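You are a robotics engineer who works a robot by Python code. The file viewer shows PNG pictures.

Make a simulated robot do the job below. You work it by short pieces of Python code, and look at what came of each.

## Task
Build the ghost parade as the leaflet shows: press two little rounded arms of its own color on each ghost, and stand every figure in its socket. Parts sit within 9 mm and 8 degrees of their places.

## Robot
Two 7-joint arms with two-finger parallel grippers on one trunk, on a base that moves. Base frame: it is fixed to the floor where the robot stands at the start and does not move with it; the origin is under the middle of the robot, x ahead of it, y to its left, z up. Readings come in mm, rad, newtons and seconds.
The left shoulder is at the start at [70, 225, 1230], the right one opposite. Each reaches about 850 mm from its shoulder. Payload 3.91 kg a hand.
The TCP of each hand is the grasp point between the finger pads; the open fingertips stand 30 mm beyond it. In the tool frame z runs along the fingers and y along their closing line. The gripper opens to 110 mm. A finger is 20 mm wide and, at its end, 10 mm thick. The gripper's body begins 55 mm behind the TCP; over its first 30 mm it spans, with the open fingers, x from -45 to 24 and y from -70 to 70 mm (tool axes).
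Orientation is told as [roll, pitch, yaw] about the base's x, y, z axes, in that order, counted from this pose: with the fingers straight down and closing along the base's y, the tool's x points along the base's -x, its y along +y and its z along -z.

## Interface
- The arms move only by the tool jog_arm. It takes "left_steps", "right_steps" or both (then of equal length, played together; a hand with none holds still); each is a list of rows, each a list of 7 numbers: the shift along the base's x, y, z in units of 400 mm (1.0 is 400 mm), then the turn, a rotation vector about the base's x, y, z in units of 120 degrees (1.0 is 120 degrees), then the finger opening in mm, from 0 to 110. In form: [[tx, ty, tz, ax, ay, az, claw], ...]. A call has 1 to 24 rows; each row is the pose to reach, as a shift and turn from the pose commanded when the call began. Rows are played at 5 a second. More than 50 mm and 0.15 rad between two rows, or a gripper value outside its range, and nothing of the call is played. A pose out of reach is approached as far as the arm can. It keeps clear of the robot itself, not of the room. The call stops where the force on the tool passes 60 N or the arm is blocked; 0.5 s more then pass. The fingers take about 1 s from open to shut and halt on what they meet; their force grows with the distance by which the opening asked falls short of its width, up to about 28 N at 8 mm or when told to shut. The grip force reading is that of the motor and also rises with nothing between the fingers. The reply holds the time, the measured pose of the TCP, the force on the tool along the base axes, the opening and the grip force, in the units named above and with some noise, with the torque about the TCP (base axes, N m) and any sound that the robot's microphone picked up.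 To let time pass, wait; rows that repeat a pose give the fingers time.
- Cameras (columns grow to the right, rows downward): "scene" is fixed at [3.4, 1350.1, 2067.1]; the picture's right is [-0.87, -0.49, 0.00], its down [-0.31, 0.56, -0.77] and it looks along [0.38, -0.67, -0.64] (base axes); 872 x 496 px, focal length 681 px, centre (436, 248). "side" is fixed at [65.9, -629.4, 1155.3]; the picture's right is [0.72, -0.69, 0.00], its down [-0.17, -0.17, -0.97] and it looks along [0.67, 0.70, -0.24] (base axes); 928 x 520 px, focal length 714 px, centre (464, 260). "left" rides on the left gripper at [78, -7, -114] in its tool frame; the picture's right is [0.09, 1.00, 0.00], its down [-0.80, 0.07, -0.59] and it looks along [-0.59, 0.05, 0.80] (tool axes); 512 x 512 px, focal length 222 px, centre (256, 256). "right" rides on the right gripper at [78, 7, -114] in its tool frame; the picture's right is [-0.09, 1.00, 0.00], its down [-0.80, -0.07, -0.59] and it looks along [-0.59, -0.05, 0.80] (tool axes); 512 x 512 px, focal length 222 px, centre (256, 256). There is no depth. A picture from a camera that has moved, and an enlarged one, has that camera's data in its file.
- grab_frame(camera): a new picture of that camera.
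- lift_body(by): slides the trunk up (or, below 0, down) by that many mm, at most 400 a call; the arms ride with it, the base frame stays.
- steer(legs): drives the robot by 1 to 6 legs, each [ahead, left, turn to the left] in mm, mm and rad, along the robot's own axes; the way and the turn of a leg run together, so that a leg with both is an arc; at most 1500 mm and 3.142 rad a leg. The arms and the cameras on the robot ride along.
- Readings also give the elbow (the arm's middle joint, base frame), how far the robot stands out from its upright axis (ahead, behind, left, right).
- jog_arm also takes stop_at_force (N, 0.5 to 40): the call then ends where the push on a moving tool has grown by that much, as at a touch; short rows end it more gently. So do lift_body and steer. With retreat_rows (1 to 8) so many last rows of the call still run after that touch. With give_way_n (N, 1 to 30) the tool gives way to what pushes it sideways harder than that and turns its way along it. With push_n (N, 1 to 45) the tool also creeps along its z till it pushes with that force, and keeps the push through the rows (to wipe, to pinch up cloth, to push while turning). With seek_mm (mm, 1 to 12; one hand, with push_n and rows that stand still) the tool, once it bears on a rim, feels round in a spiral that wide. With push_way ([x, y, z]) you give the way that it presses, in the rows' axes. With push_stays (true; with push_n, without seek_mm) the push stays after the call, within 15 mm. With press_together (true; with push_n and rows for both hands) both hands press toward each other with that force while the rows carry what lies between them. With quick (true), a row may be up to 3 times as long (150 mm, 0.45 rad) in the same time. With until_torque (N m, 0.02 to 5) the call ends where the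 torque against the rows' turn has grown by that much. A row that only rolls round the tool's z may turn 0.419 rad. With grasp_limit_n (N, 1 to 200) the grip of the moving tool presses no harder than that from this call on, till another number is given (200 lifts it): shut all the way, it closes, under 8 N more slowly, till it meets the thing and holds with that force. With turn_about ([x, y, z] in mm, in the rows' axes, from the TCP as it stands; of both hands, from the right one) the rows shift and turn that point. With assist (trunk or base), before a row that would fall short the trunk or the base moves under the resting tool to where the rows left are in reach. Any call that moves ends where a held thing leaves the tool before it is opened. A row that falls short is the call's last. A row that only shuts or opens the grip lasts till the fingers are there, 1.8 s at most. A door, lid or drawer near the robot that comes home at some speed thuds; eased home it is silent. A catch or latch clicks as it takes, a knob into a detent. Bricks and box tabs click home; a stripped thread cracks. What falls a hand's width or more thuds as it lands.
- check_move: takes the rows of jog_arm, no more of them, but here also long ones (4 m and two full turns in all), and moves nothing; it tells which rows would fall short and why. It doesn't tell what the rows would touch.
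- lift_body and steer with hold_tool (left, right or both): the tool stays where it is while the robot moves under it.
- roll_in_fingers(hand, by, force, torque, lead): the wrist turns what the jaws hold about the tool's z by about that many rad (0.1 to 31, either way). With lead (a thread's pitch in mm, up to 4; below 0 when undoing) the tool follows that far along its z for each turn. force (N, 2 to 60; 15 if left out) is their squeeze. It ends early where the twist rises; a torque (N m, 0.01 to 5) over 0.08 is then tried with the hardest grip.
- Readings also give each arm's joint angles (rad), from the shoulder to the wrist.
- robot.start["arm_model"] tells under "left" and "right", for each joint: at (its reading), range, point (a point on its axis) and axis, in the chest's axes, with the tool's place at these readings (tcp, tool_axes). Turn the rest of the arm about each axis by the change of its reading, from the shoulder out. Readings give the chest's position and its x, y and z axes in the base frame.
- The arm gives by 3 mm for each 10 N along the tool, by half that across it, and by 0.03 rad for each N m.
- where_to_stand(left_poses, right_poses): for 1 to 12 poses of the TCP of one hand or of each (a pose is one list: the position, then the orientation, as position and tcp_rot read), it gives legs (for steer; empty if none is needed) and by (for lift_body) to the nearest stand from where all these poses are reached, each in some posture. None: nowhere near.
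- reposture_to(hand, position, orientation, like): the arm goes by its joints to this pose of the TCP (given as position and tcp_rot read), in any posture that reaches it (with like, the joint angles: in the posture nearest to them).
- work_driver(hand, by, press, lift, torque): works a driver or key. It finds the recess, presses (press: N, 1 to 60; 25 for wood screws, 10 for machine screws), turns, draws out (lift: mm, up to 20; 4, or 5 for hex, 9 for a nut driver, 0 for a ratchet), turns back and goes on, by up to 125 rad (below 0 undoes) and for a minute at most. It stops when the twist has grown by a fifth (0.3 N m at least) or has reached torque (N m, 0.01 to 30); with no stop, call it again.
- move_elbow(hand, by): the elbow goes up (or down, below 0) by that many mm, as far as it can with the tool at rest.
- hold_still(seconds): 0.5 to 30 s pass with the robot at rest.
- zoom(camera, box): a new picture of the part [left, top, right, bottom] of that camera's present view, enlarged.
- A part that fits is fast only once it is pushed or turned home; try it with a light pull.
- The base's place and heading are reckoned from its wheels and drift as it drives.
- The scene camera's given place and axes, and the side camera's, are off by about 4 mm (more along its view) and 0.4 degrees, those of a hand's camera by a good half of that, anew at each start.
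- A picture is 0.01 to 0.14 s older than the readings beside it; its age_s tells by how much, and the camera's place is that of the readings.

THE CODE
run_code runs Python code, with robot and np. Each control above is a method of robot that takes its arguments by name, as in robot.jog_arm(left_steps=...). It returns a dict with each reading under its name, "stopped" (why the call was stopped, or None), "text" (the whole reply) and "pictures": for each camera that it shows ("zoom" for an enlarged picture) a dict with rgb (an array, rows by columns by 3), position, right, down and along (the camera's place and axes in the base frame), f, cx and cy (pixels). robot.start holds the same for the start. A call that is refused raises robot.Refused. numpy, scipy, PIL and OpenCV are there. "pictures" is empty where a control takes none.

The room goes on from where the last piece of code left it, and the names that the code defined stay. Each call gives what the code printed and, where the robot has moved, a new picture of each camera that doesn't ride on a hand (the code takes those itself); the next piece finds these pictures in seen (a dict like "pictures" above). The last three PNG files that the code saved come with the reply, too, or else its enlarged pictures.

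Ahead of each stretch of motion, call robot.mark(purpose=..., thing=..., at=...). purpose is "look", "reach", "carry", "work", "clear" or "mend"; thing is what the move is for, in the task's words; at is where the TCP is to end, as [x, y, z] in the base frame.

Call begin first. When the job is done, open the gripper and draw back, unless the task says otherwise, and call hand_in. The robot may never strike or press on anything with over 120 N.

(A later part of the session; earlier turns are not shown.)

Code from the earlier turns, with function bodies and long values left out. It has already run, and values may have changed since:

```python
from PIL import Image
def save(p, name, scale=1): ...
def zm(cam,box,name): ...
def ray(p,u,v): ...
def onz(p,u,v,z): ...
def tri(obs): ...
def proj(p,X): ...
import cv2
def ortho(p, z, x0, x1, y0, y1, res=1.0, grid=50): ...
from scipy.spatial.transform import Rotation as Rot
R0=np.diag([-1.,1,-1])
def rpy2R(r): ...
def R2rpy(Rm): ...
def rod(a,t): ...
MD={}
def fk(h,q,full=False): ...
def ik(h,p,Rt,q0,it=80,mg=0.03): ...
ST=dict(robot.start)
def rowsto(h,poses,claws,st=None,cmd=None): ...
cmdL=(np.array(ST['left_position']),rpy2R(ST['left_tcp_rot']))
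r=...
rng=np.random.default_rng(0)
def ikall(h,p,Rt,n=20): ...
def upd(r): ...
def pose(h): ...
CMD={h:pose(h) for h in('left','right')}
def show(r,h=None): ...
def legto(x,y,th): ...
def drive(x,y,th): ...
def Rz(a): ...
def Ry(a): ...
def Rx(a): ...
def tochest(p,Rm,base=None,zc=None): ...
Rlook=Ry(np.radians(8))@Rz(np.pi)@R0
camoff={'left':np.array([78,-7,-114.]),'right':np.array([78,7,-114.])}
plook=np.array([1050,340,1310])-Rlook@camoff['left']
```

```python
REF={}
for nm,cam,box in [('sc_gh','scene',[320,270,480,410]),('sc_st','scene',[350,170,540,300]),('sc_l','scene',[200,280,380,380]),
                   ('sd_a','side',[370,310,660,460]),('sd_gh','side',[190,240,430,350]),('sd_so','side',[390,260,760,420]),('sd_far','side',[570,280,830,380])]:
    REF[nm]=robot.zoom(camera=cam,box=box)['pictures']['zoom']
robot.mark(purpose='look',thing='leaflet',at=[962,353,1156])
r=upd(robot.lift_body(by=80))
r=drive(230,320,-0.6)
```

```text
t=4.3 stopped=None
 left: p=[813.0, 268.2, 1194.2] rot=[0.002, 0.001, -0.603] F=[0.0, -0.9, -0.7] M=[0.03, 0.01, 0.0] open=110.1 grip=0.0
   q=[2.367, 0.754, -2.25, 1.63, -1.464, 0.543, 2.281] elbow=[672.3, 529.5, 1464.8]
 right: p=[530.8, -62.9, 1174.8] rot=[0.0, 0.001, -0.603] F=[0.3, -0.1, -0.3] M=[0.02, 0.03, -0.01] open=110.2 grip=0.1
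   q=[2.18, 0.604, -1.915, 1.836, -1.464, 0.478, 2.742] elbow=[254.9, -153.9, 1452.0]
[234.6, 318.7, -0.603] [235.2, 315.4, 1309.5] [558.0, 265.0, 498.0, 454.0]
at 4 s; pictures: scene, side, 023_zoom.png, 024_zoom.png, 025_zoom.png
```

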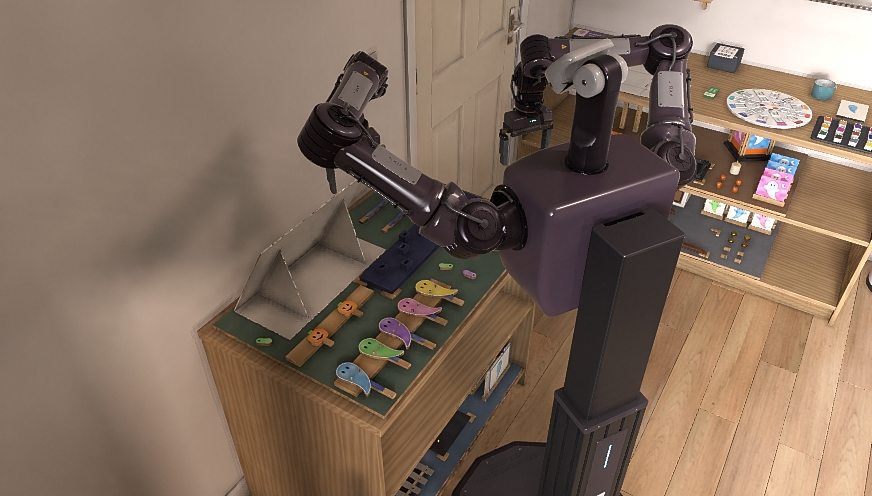

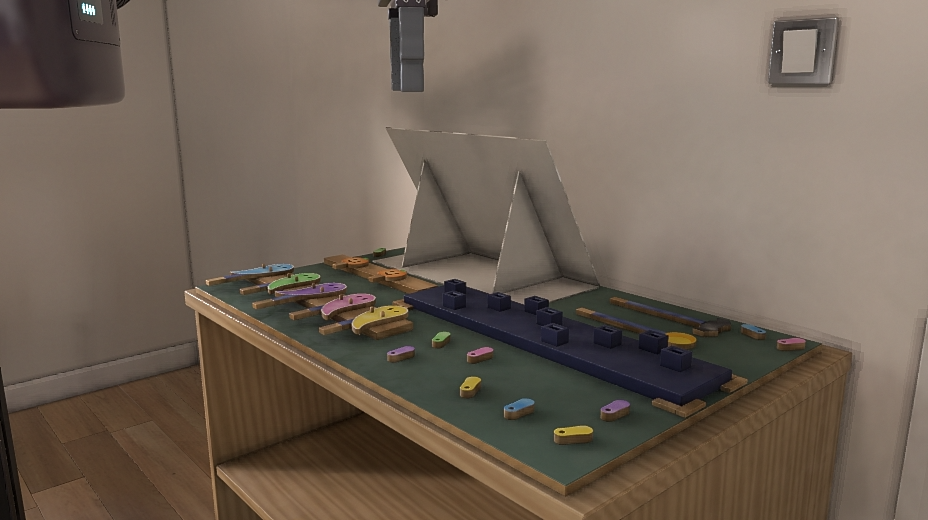

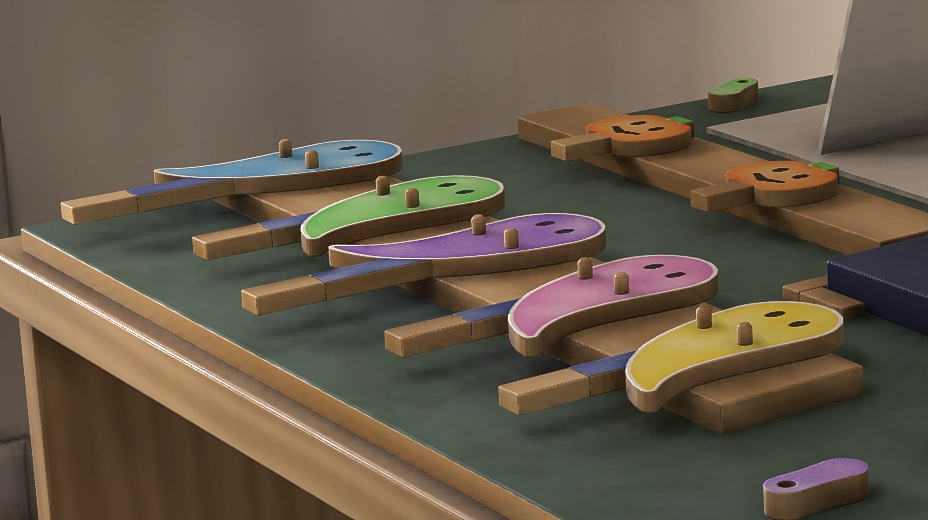

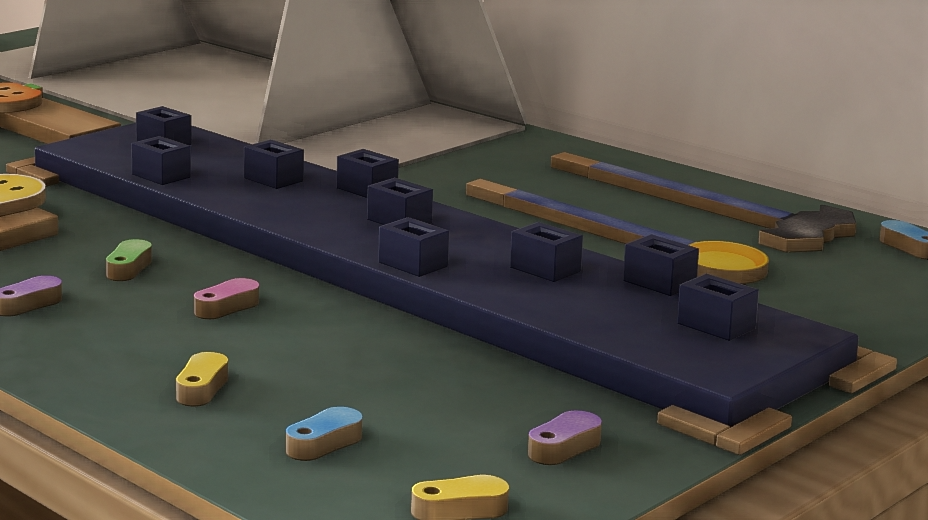

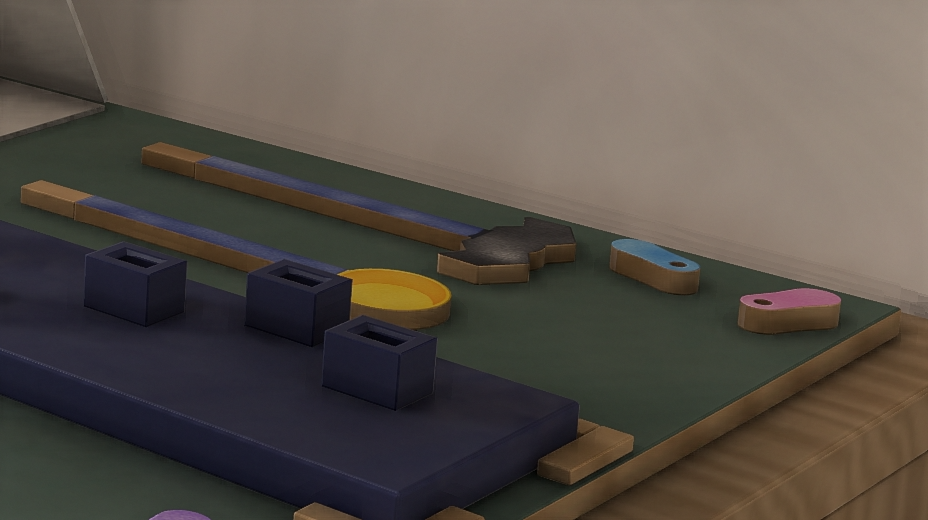

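```python
def densepath(h,wps,blend=25):
    """wps: list of (p,R,claw[,blend]); returns dense samples with rounded corners"""
    p0,Rc=CMD[h]; c0=CL[h]
    P=[np.array(p0,float)]+[np.array(w[0],float) for w in wps]; RR=[Rc]+[w[1] for w in wps]; C=[c0]+[w[2] for w in wps]
    B=[0]+[(w[3] if len(w)>3 else blend) for w in wps]
    n=len(P)-1
    rv=[Rot.from_matrix(RR[i+1]@RR[i].T).as_rotvec() for i in range(n)]
    Ls=[max(np.linalg.norm(P[i+1]-P[i]),np.linalg.norm(rv[i])*320,1e-3) for i in range(n)]
    def seg(i,u): return P[i]+(P[i+1]-P[i])*u, Rot.from_rotvec(rv[i]*u).as_matrix()@RR[i], C[i]+(C[i+1]-C[i])*u
    def mix(a,b,u): return a[0]+(b[0]-a[0])*u, Rot.from_rotvec(Rot.from_matrix(b[1]@a[1].T).as_rotvec()*u).as_matrix()@a[1], a[2]+(b[2]-a[2])*u
    out=[]
    for i in range(n):
        ua=min(B[i]/Ls[i],0.5) if i>0 else 0; ub=1-min(B[i+1]/Ls[i],0.5) if i<n-1 else 1
        for u in np.linspace(ua,ub,max(2,int(Ls[i]*(ub-ua)/2))): out.append(seg(i,u))
        if i<n-1:
            a=seg(i,ub); m=seg(i,1); b=seg(i+1,min(B[i+1]/Ls[i+1],0.5))
            for u in np.linspace(0,1,25)[1:-1]: out.append(mix(mix(a,m,u),mix(m,b,u),u))
    return out
def plan(h,wps,v=46,blend=25,ein=True,eout=True):
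    D=densepath(h,wps,blend)
    ds=[max(np.linalg.norm(D[i+1][0]-D[i][0])/v,Rot.from_matrix(D[i+1][1]@D[i][1].T).magnitude()/0.14) for i in range(len(D)-1)]
    S=np.r_[0,np.cumsum(ds)]; T=S[-1]
    a=([0.5] if ein else []); b=([0.6,0.3] if eout else [])
    nm=max(0,int(np.ceil(T-sum(a)-sum(b))))
    w=np.array(a+[1]*nm+b) if (nm or a or b) else np.array([1.])
    if T<0.25: w=np.array([1.])
    s=np.cumsum(w)/w.sum()*T
    out=[]
    for x in s:
        i=min(max(np.searchsorted(S,x)-1,0),len(D)-2); u=0 if S[i+1]<=S[i] else min(1,(x-S[i])/(S[i+1]-S[i]))
        A,Bb=D[i],D[i+1]
        out.append((A[0]+(Bb[0]-A[0])*u,Rot.from_rotvec(Rot.from_matrix(Bb[1]@A[1].T).as_rotvec()*u).as_matrix()@A[1],A[2]+(Bb[2]-A[2])*u))
    out[-1]=(np.array(wps[-1][0],float),wps[-1][1],wps[-1][2])
    return out
CL={'left':110.,'right':110.}
def mkrows(h,pl): return rowsto(h,[(x[0],x[1]) for x in pl],[np.clip(x[2],0,110) for x in pl],cmd=CMD[h])
def check(h,pl):
    idx=np.unique(np.linspace(0,len(pl)-1,min(24,len(pl))).round().astype(int))
    r=robot.check_move(**{h+'_steps':mkrows(h,[pl[i] for i in idx])})
    return r[h+' hand would fall short'] if h+' hand would fall short' in r else r['text']
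def play(h,pl,quiet=False,**kw):
    k=int(np.ceil(len(pl)/22)) if len(pl)>24 else 1
    chunks=np.array_split(np.arange(len(pl)),k)
    for ch in chunks:
        sub=[pl[i] for i in ch]
        r=upd(robot.jog_arm(**{h+'_steps':mkrows(h,sub)},**kw))
        CL[h]=sub[-1][2]
        pm,Rm=pose(h)
        if r['stopped'] or 'push_n' in kw or np.linalg.norm(pm-sub[-1][0])>5:
            CMD[h]=(pm,Rm)
            if r['stopped'] or 'push_n' not in kw:
                print('!! off/stop: want',sub[-1][0]); break
        else: CMD[h]=(sub[-1][0].copy(),sub[-1][1].copy())
    if not quiet: show(r,h)
    return r
def simq(h,pl,q=None,base=None,zc=None):
    q=np.array(ST[h+'_joint angles'] if q is None else q); worst=0
    for x in pl:
        q,e=ik(h,*tochest(x[0],x[1],base,zc),q,mg=0.005); worst=max(worst,e)
    return q,round(worst,4)
Rlook=Rz(np.radians(-178))@R0
plook=np.array([1042,350,1275])-Rlook@camoff['left']
pl=plan('left',[(plook,Rlook,110)])
print(len(pl),plook,check('left',pl),simq('left',pl))
```

```text
20 [ 964.29  340.28 1161.  ] every row is in reach (array([ 2.13,  0.57, -2.56,  0.9 , -1.36,  0.77, -0.76]), np.float64(0.0009))
at 4 s; pictures: scene, side
```

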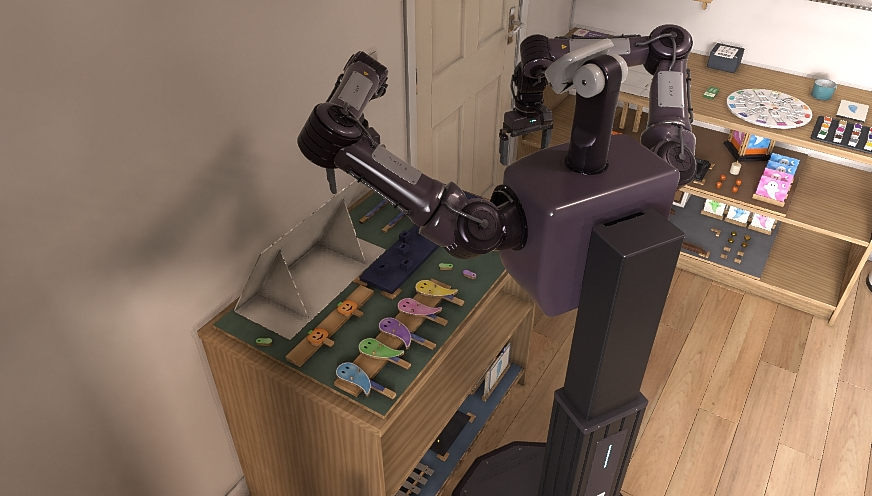

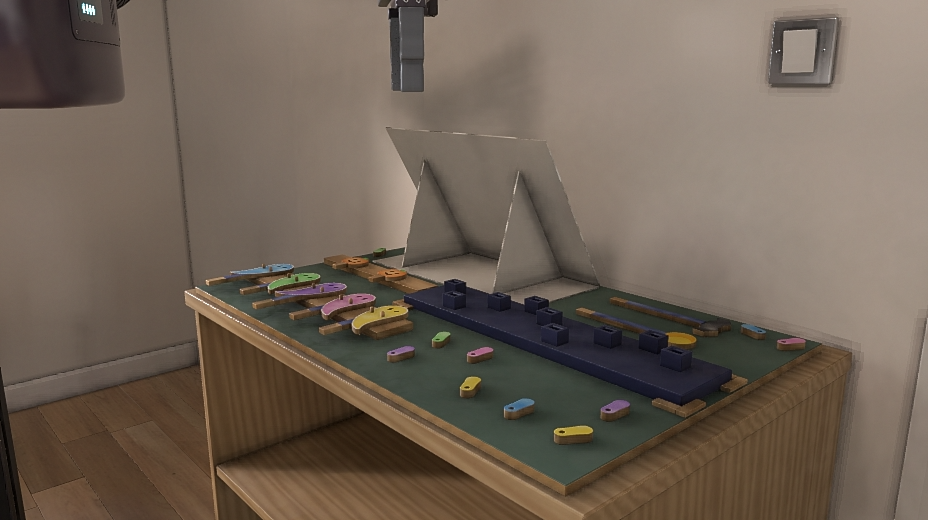

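```python
robot.mark(purpose='look',thing='leaflet',at=[float(x) for x in plook])
r=play('left',pl)
def grab(cam): 
    p=robot.grab_frame(camera=cam)['pictures'][cam]; p['tcp']=pose(cam) if cam in CMD else None; return p
A1=grab('left'); save(A1,'a.png',2)
```

```text
t=9.3 stopped=None
 left: p=[964.9, 341.7, 1160.9] rot=[-0.001, -0.003, -3.101] F=[0.9, 0.3, 0.1] M=[0.03, -0.02, 0.02] open=110.1 grip=0.0
   q=[2.175, 0.593, -2.567, 0.969, -1.351, 0.75, -0.723] elbow=[691.6, 472.2, 1439.7]
  EXTRA: ["left joints allow a turn about the tool's z of: [2.269, -3.665]"]
at 9 s; pictures: scene, side, a.png
```

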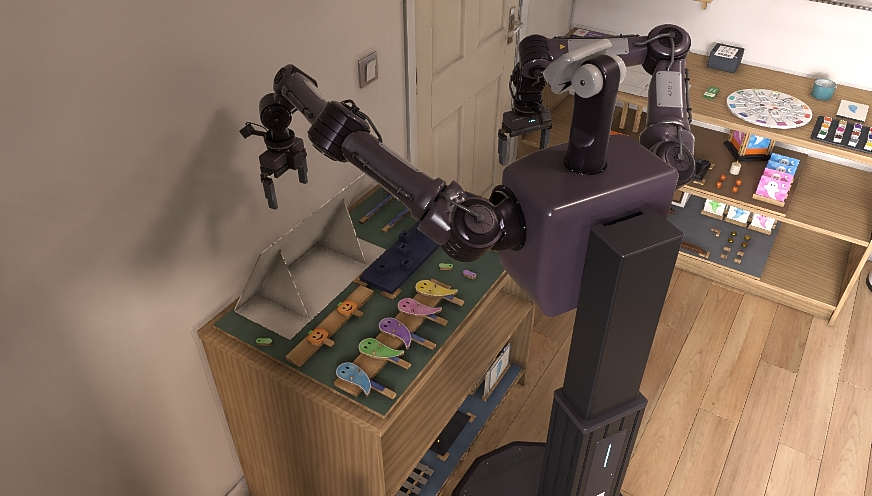

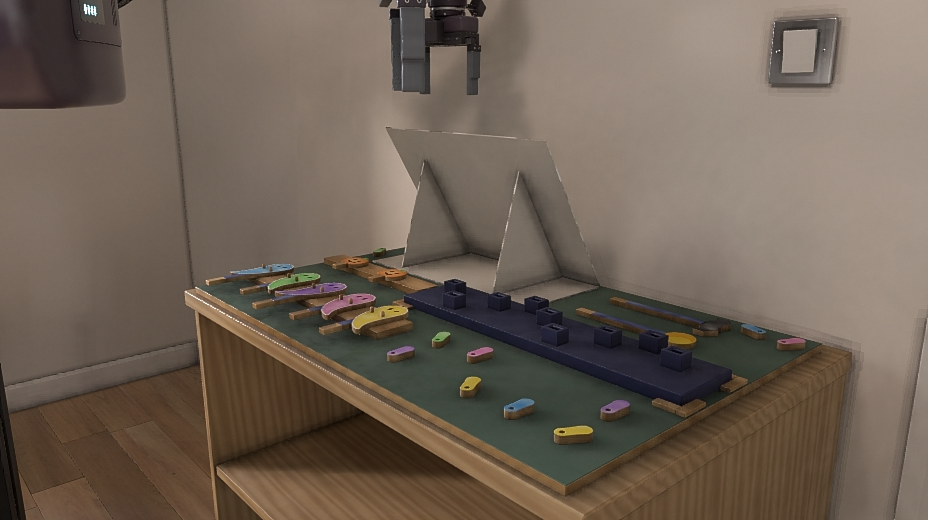

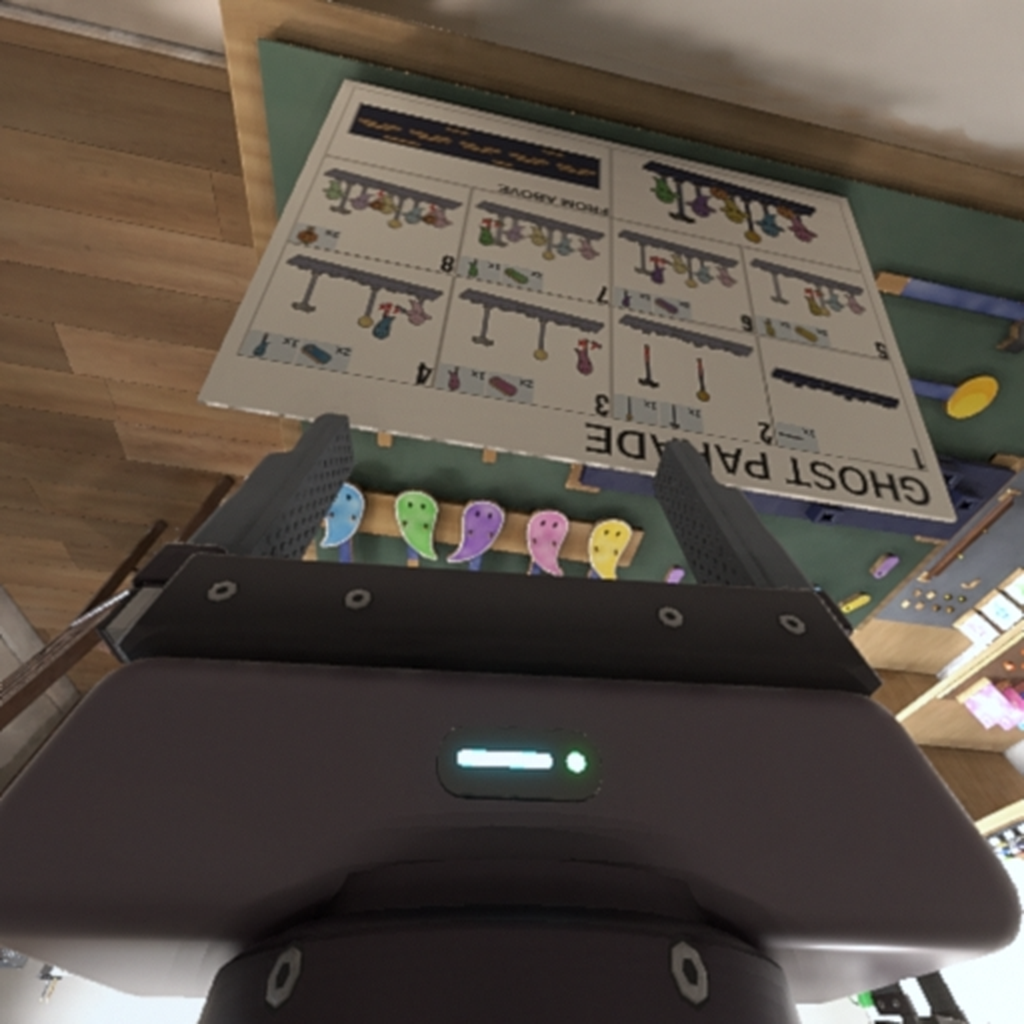

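```python
def zoomavg(cam,box,n=1):
    ps=[robot.zoom(camera=cam,box=[float(b) for b in box])['pictures']['zoom'] for i in range(n)]
    p=dict(ps[0]); p['rgb']=np.mean([np.asarray(x['rgb'],float) for x in ps],0).round().astype(np.uint8)
    for k in('position','right','down','along'): p[k]=np.mean([x[k] for x in ps],0)
    p['tcp']=pose(cam) if cam in CMD else None
    return p
# mosaic at 6x
SC=6
mos=np.zeros((256*SC+200,512*SC,3),np.float32); wt=np.zeros(mos.shape[:2],np.float32)
for v0 in (30,105,180):
    for u0 in (95,170,245,320,395):
        p=zoomavg('left',[u0,v0,u0+85,v0+85],3)
        s=p['f']/A1['f']
        M=np.array([[SC/s,0,SC*(A1['cx']-p['cx']/s)],[0,SC/s,SC*(A1['cy']-p['cy']/s)]])
        M[:,2]+=0.5*SC/s-0.5
        hh,ww=p['rgb'].shape[:2]
        w=np.minimum.outer(np.minimum(np.arange(hh)+1,hh-np.arange(hh)),np.minimum(np.arange(ww)+1,ww-np.arange(ww))).astype(np.float32).clip(0,30)
        mos+=cv2.warpAffine(p['rgb'].astype(np.float32)*w[...,None],M,mos.shape[1::-1]); wt+=cv2.warpAffine(w,M,mos.shape[1::-1])
mos/=np.maximum(wt,1e-3)[...,None]
src=np.float32([[956,521],[199,402],[343,80],[847,197]])*3
W,H=2100,1485
Hm=cv2.getPerspectiveTransform(src,np.float32([[0,0],[W,0],[W,H],[0,H]]))
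leaf=np.clip(cv2.warpPerspective(mos,Hm,(W,H),flags=cv2.INTER_CUBIC)*1.6,0,255).astype(np.uint8)
Image.fromarray(leaf).save('leaf.png')
```

```text
at 9 s; pictures: none, as the robot has not moved
```

View /workdir/runs/start0/leaf.png

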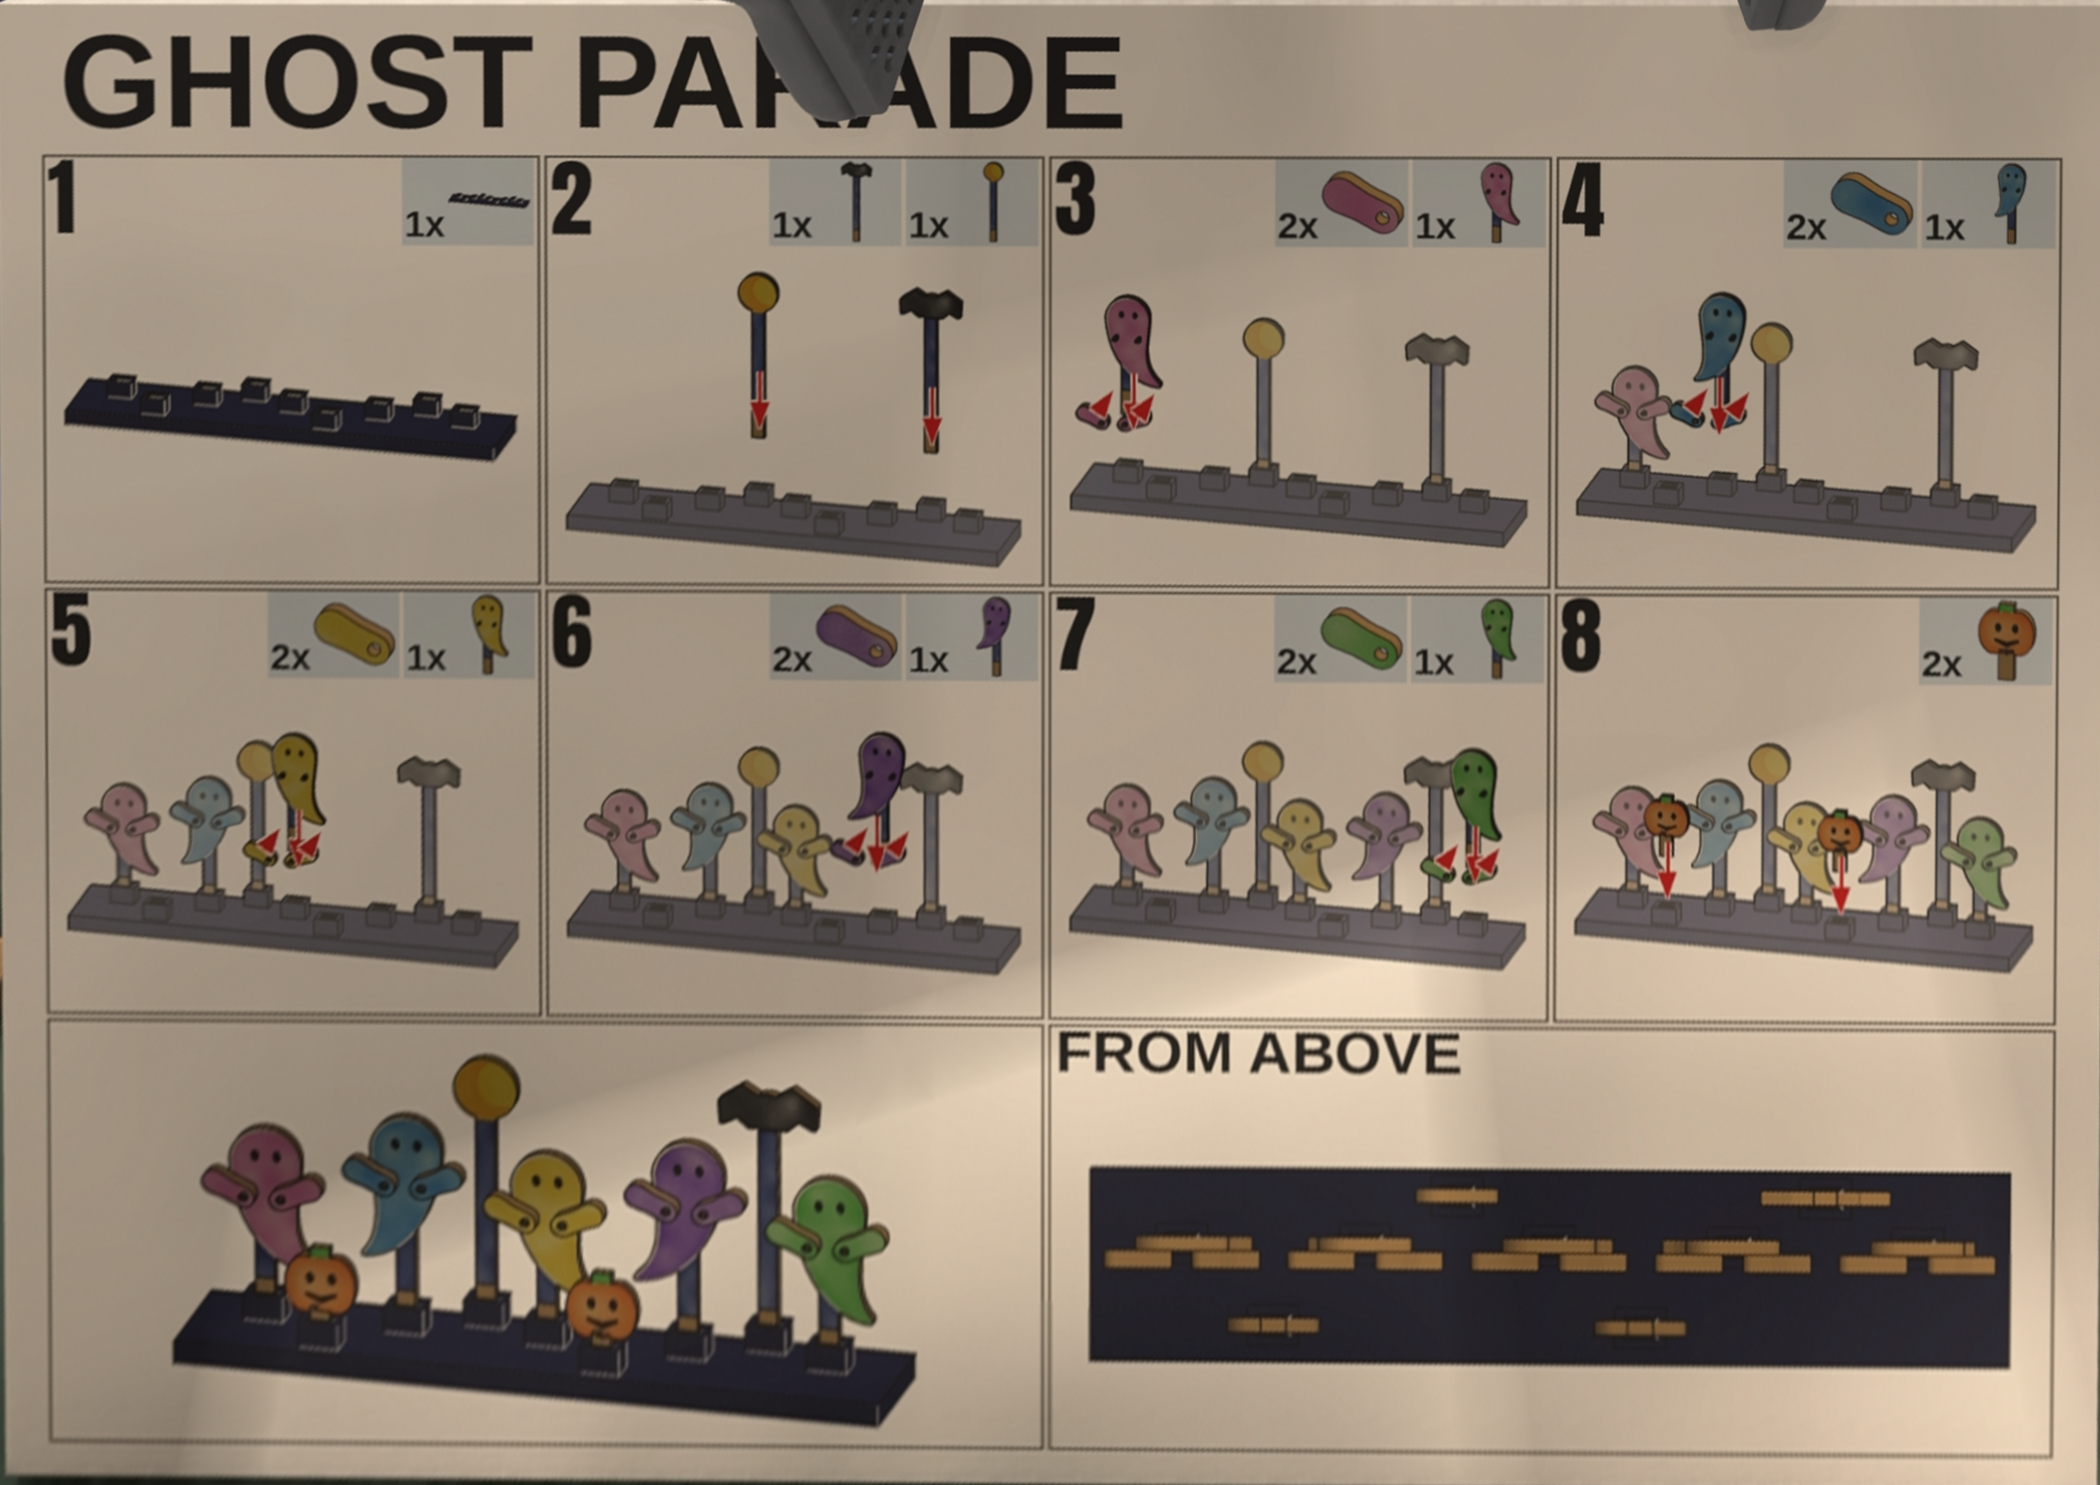

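```python
def crop(im,box,s,name,gamma=1.0):
    c=cv2.resize(im[box[1]:box[3],box[0]:box[2]],None,fx=s,fy=s,interpolation=cv2.INTER_CUBIC)
    if gamma!=1: c=(255*(c/255.)**gamma).astype(np.uint8)
    Image.fromarray(c).save(name); return c
crop(leaf,[160,1040,930,1440],2,'c1.png',0.75)
crop(leaf,[1080,1150,2020,1380],1.7,'c2.png',0.6)
crop(leaf,[1060,720,1540,990],3,'c3.png',1.0);
```

```text
at 9 s; pictures: c1.png, c2.png, c3.png
```

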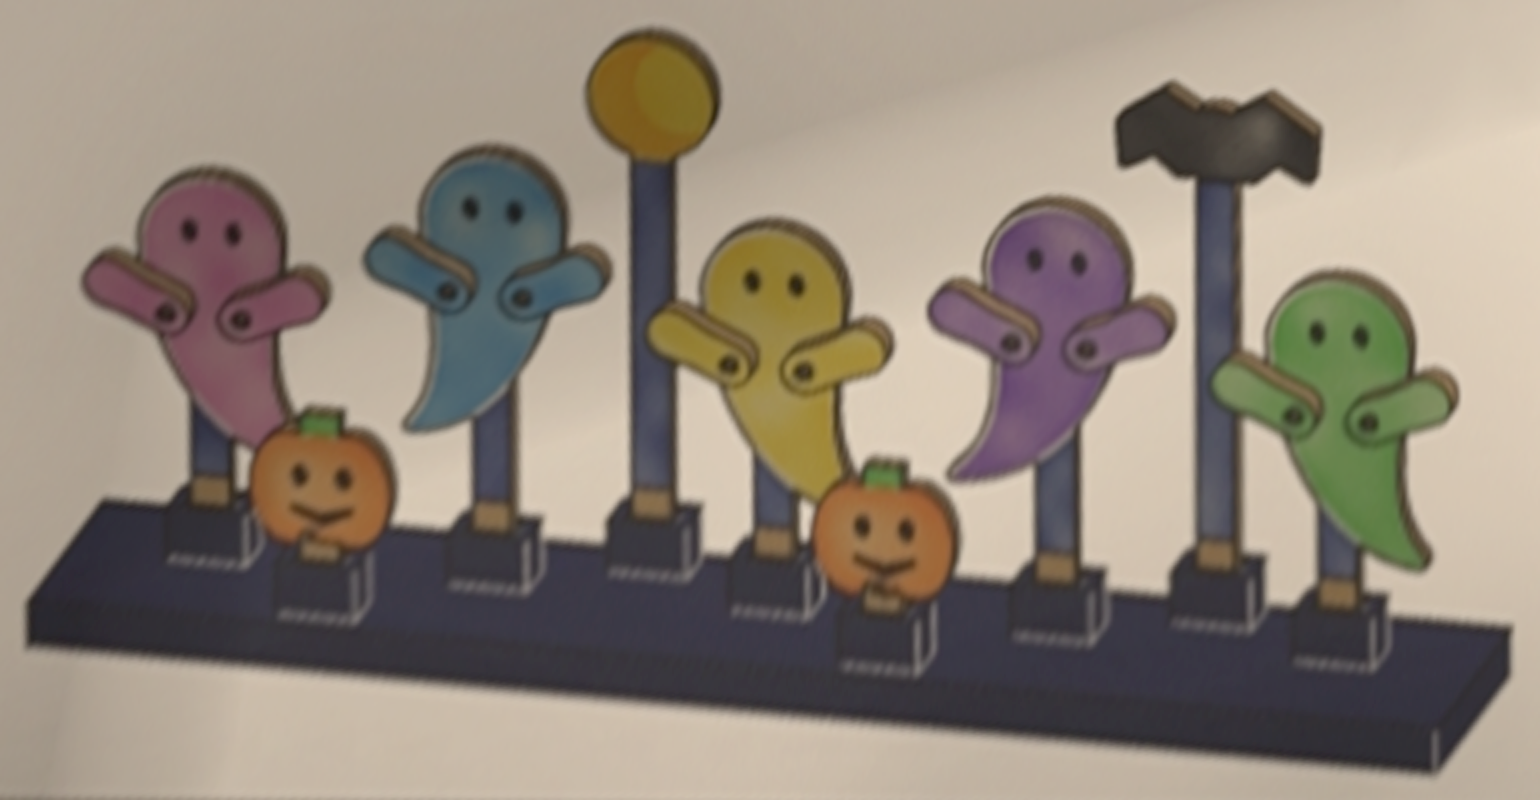

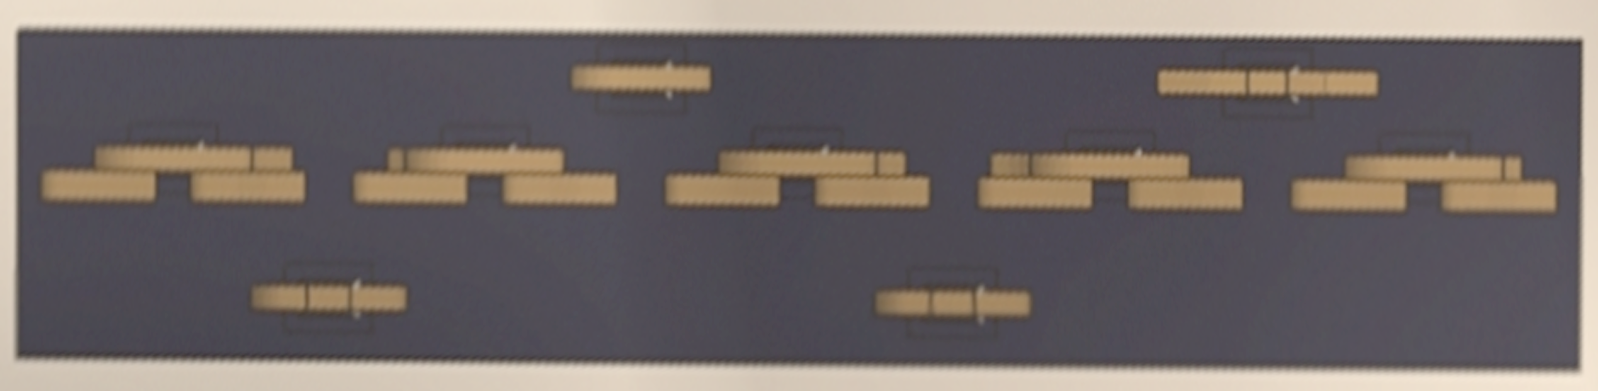

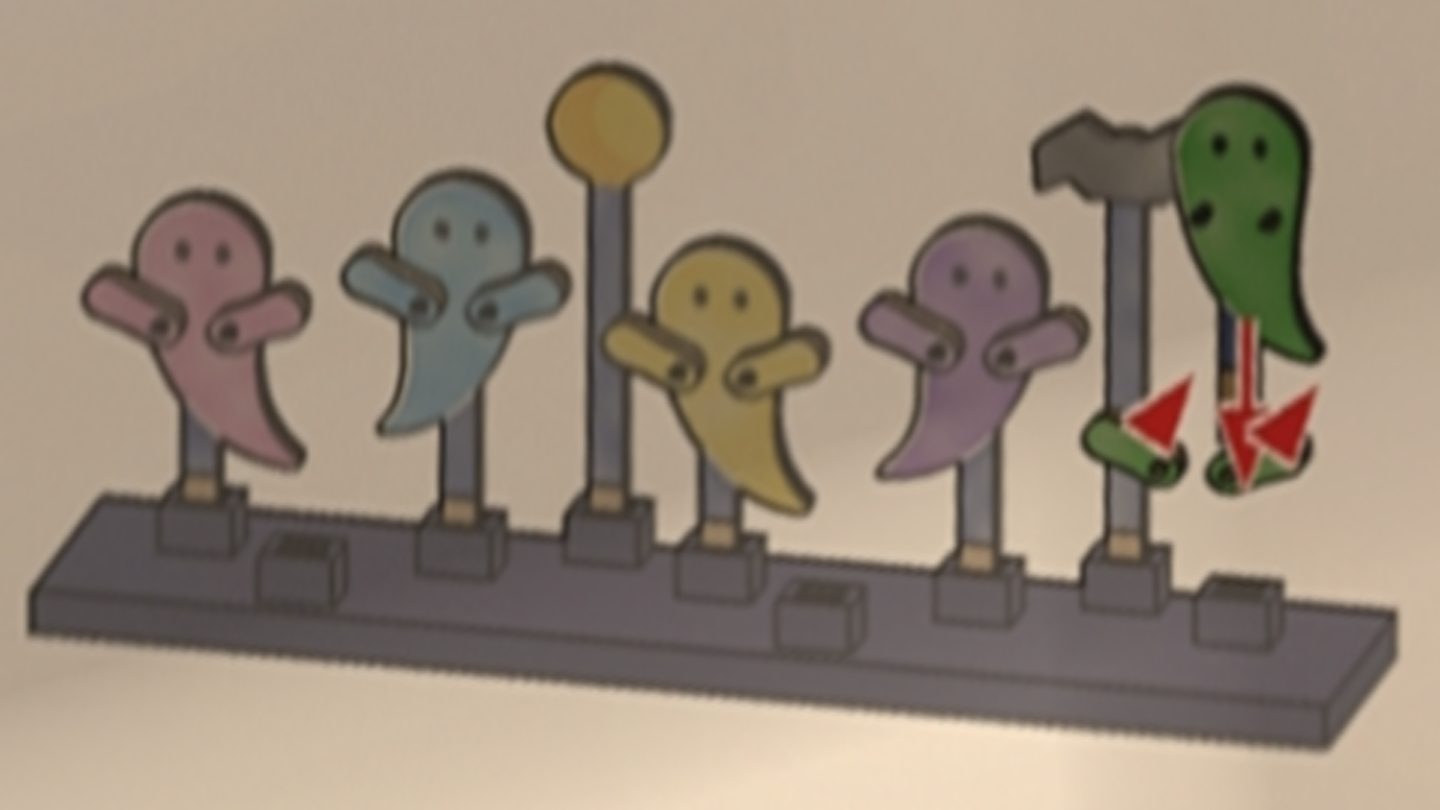

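```python
ca,ce=np.cos(np.radians(14.7)),np.cos(np.radians(20))
s=4
M=np.array([[s/ca,0,0],[-0.0895*s/ce,s/ce,0]]); o=M@np.array([180,1090,1]); M[:,2]-=o
fr=cv2.warpAffine(leaf,M,(3000,900),flags=cv2.INTER_CUBIC)
fr=(255*(fr/255.)**0.75).astype(np.uint8)
Image.fromarray(fr[100:700,:1500]).save('c1.png'); Image.fromarray(fr[100:700,1500:]).save('c2.png')
A2=zoomavg('left',[150,215,340,300],2); save(A2,'c3.png',2)
```

```text
at 9 s; pictures: c1.png, c2.png, c3.png
```

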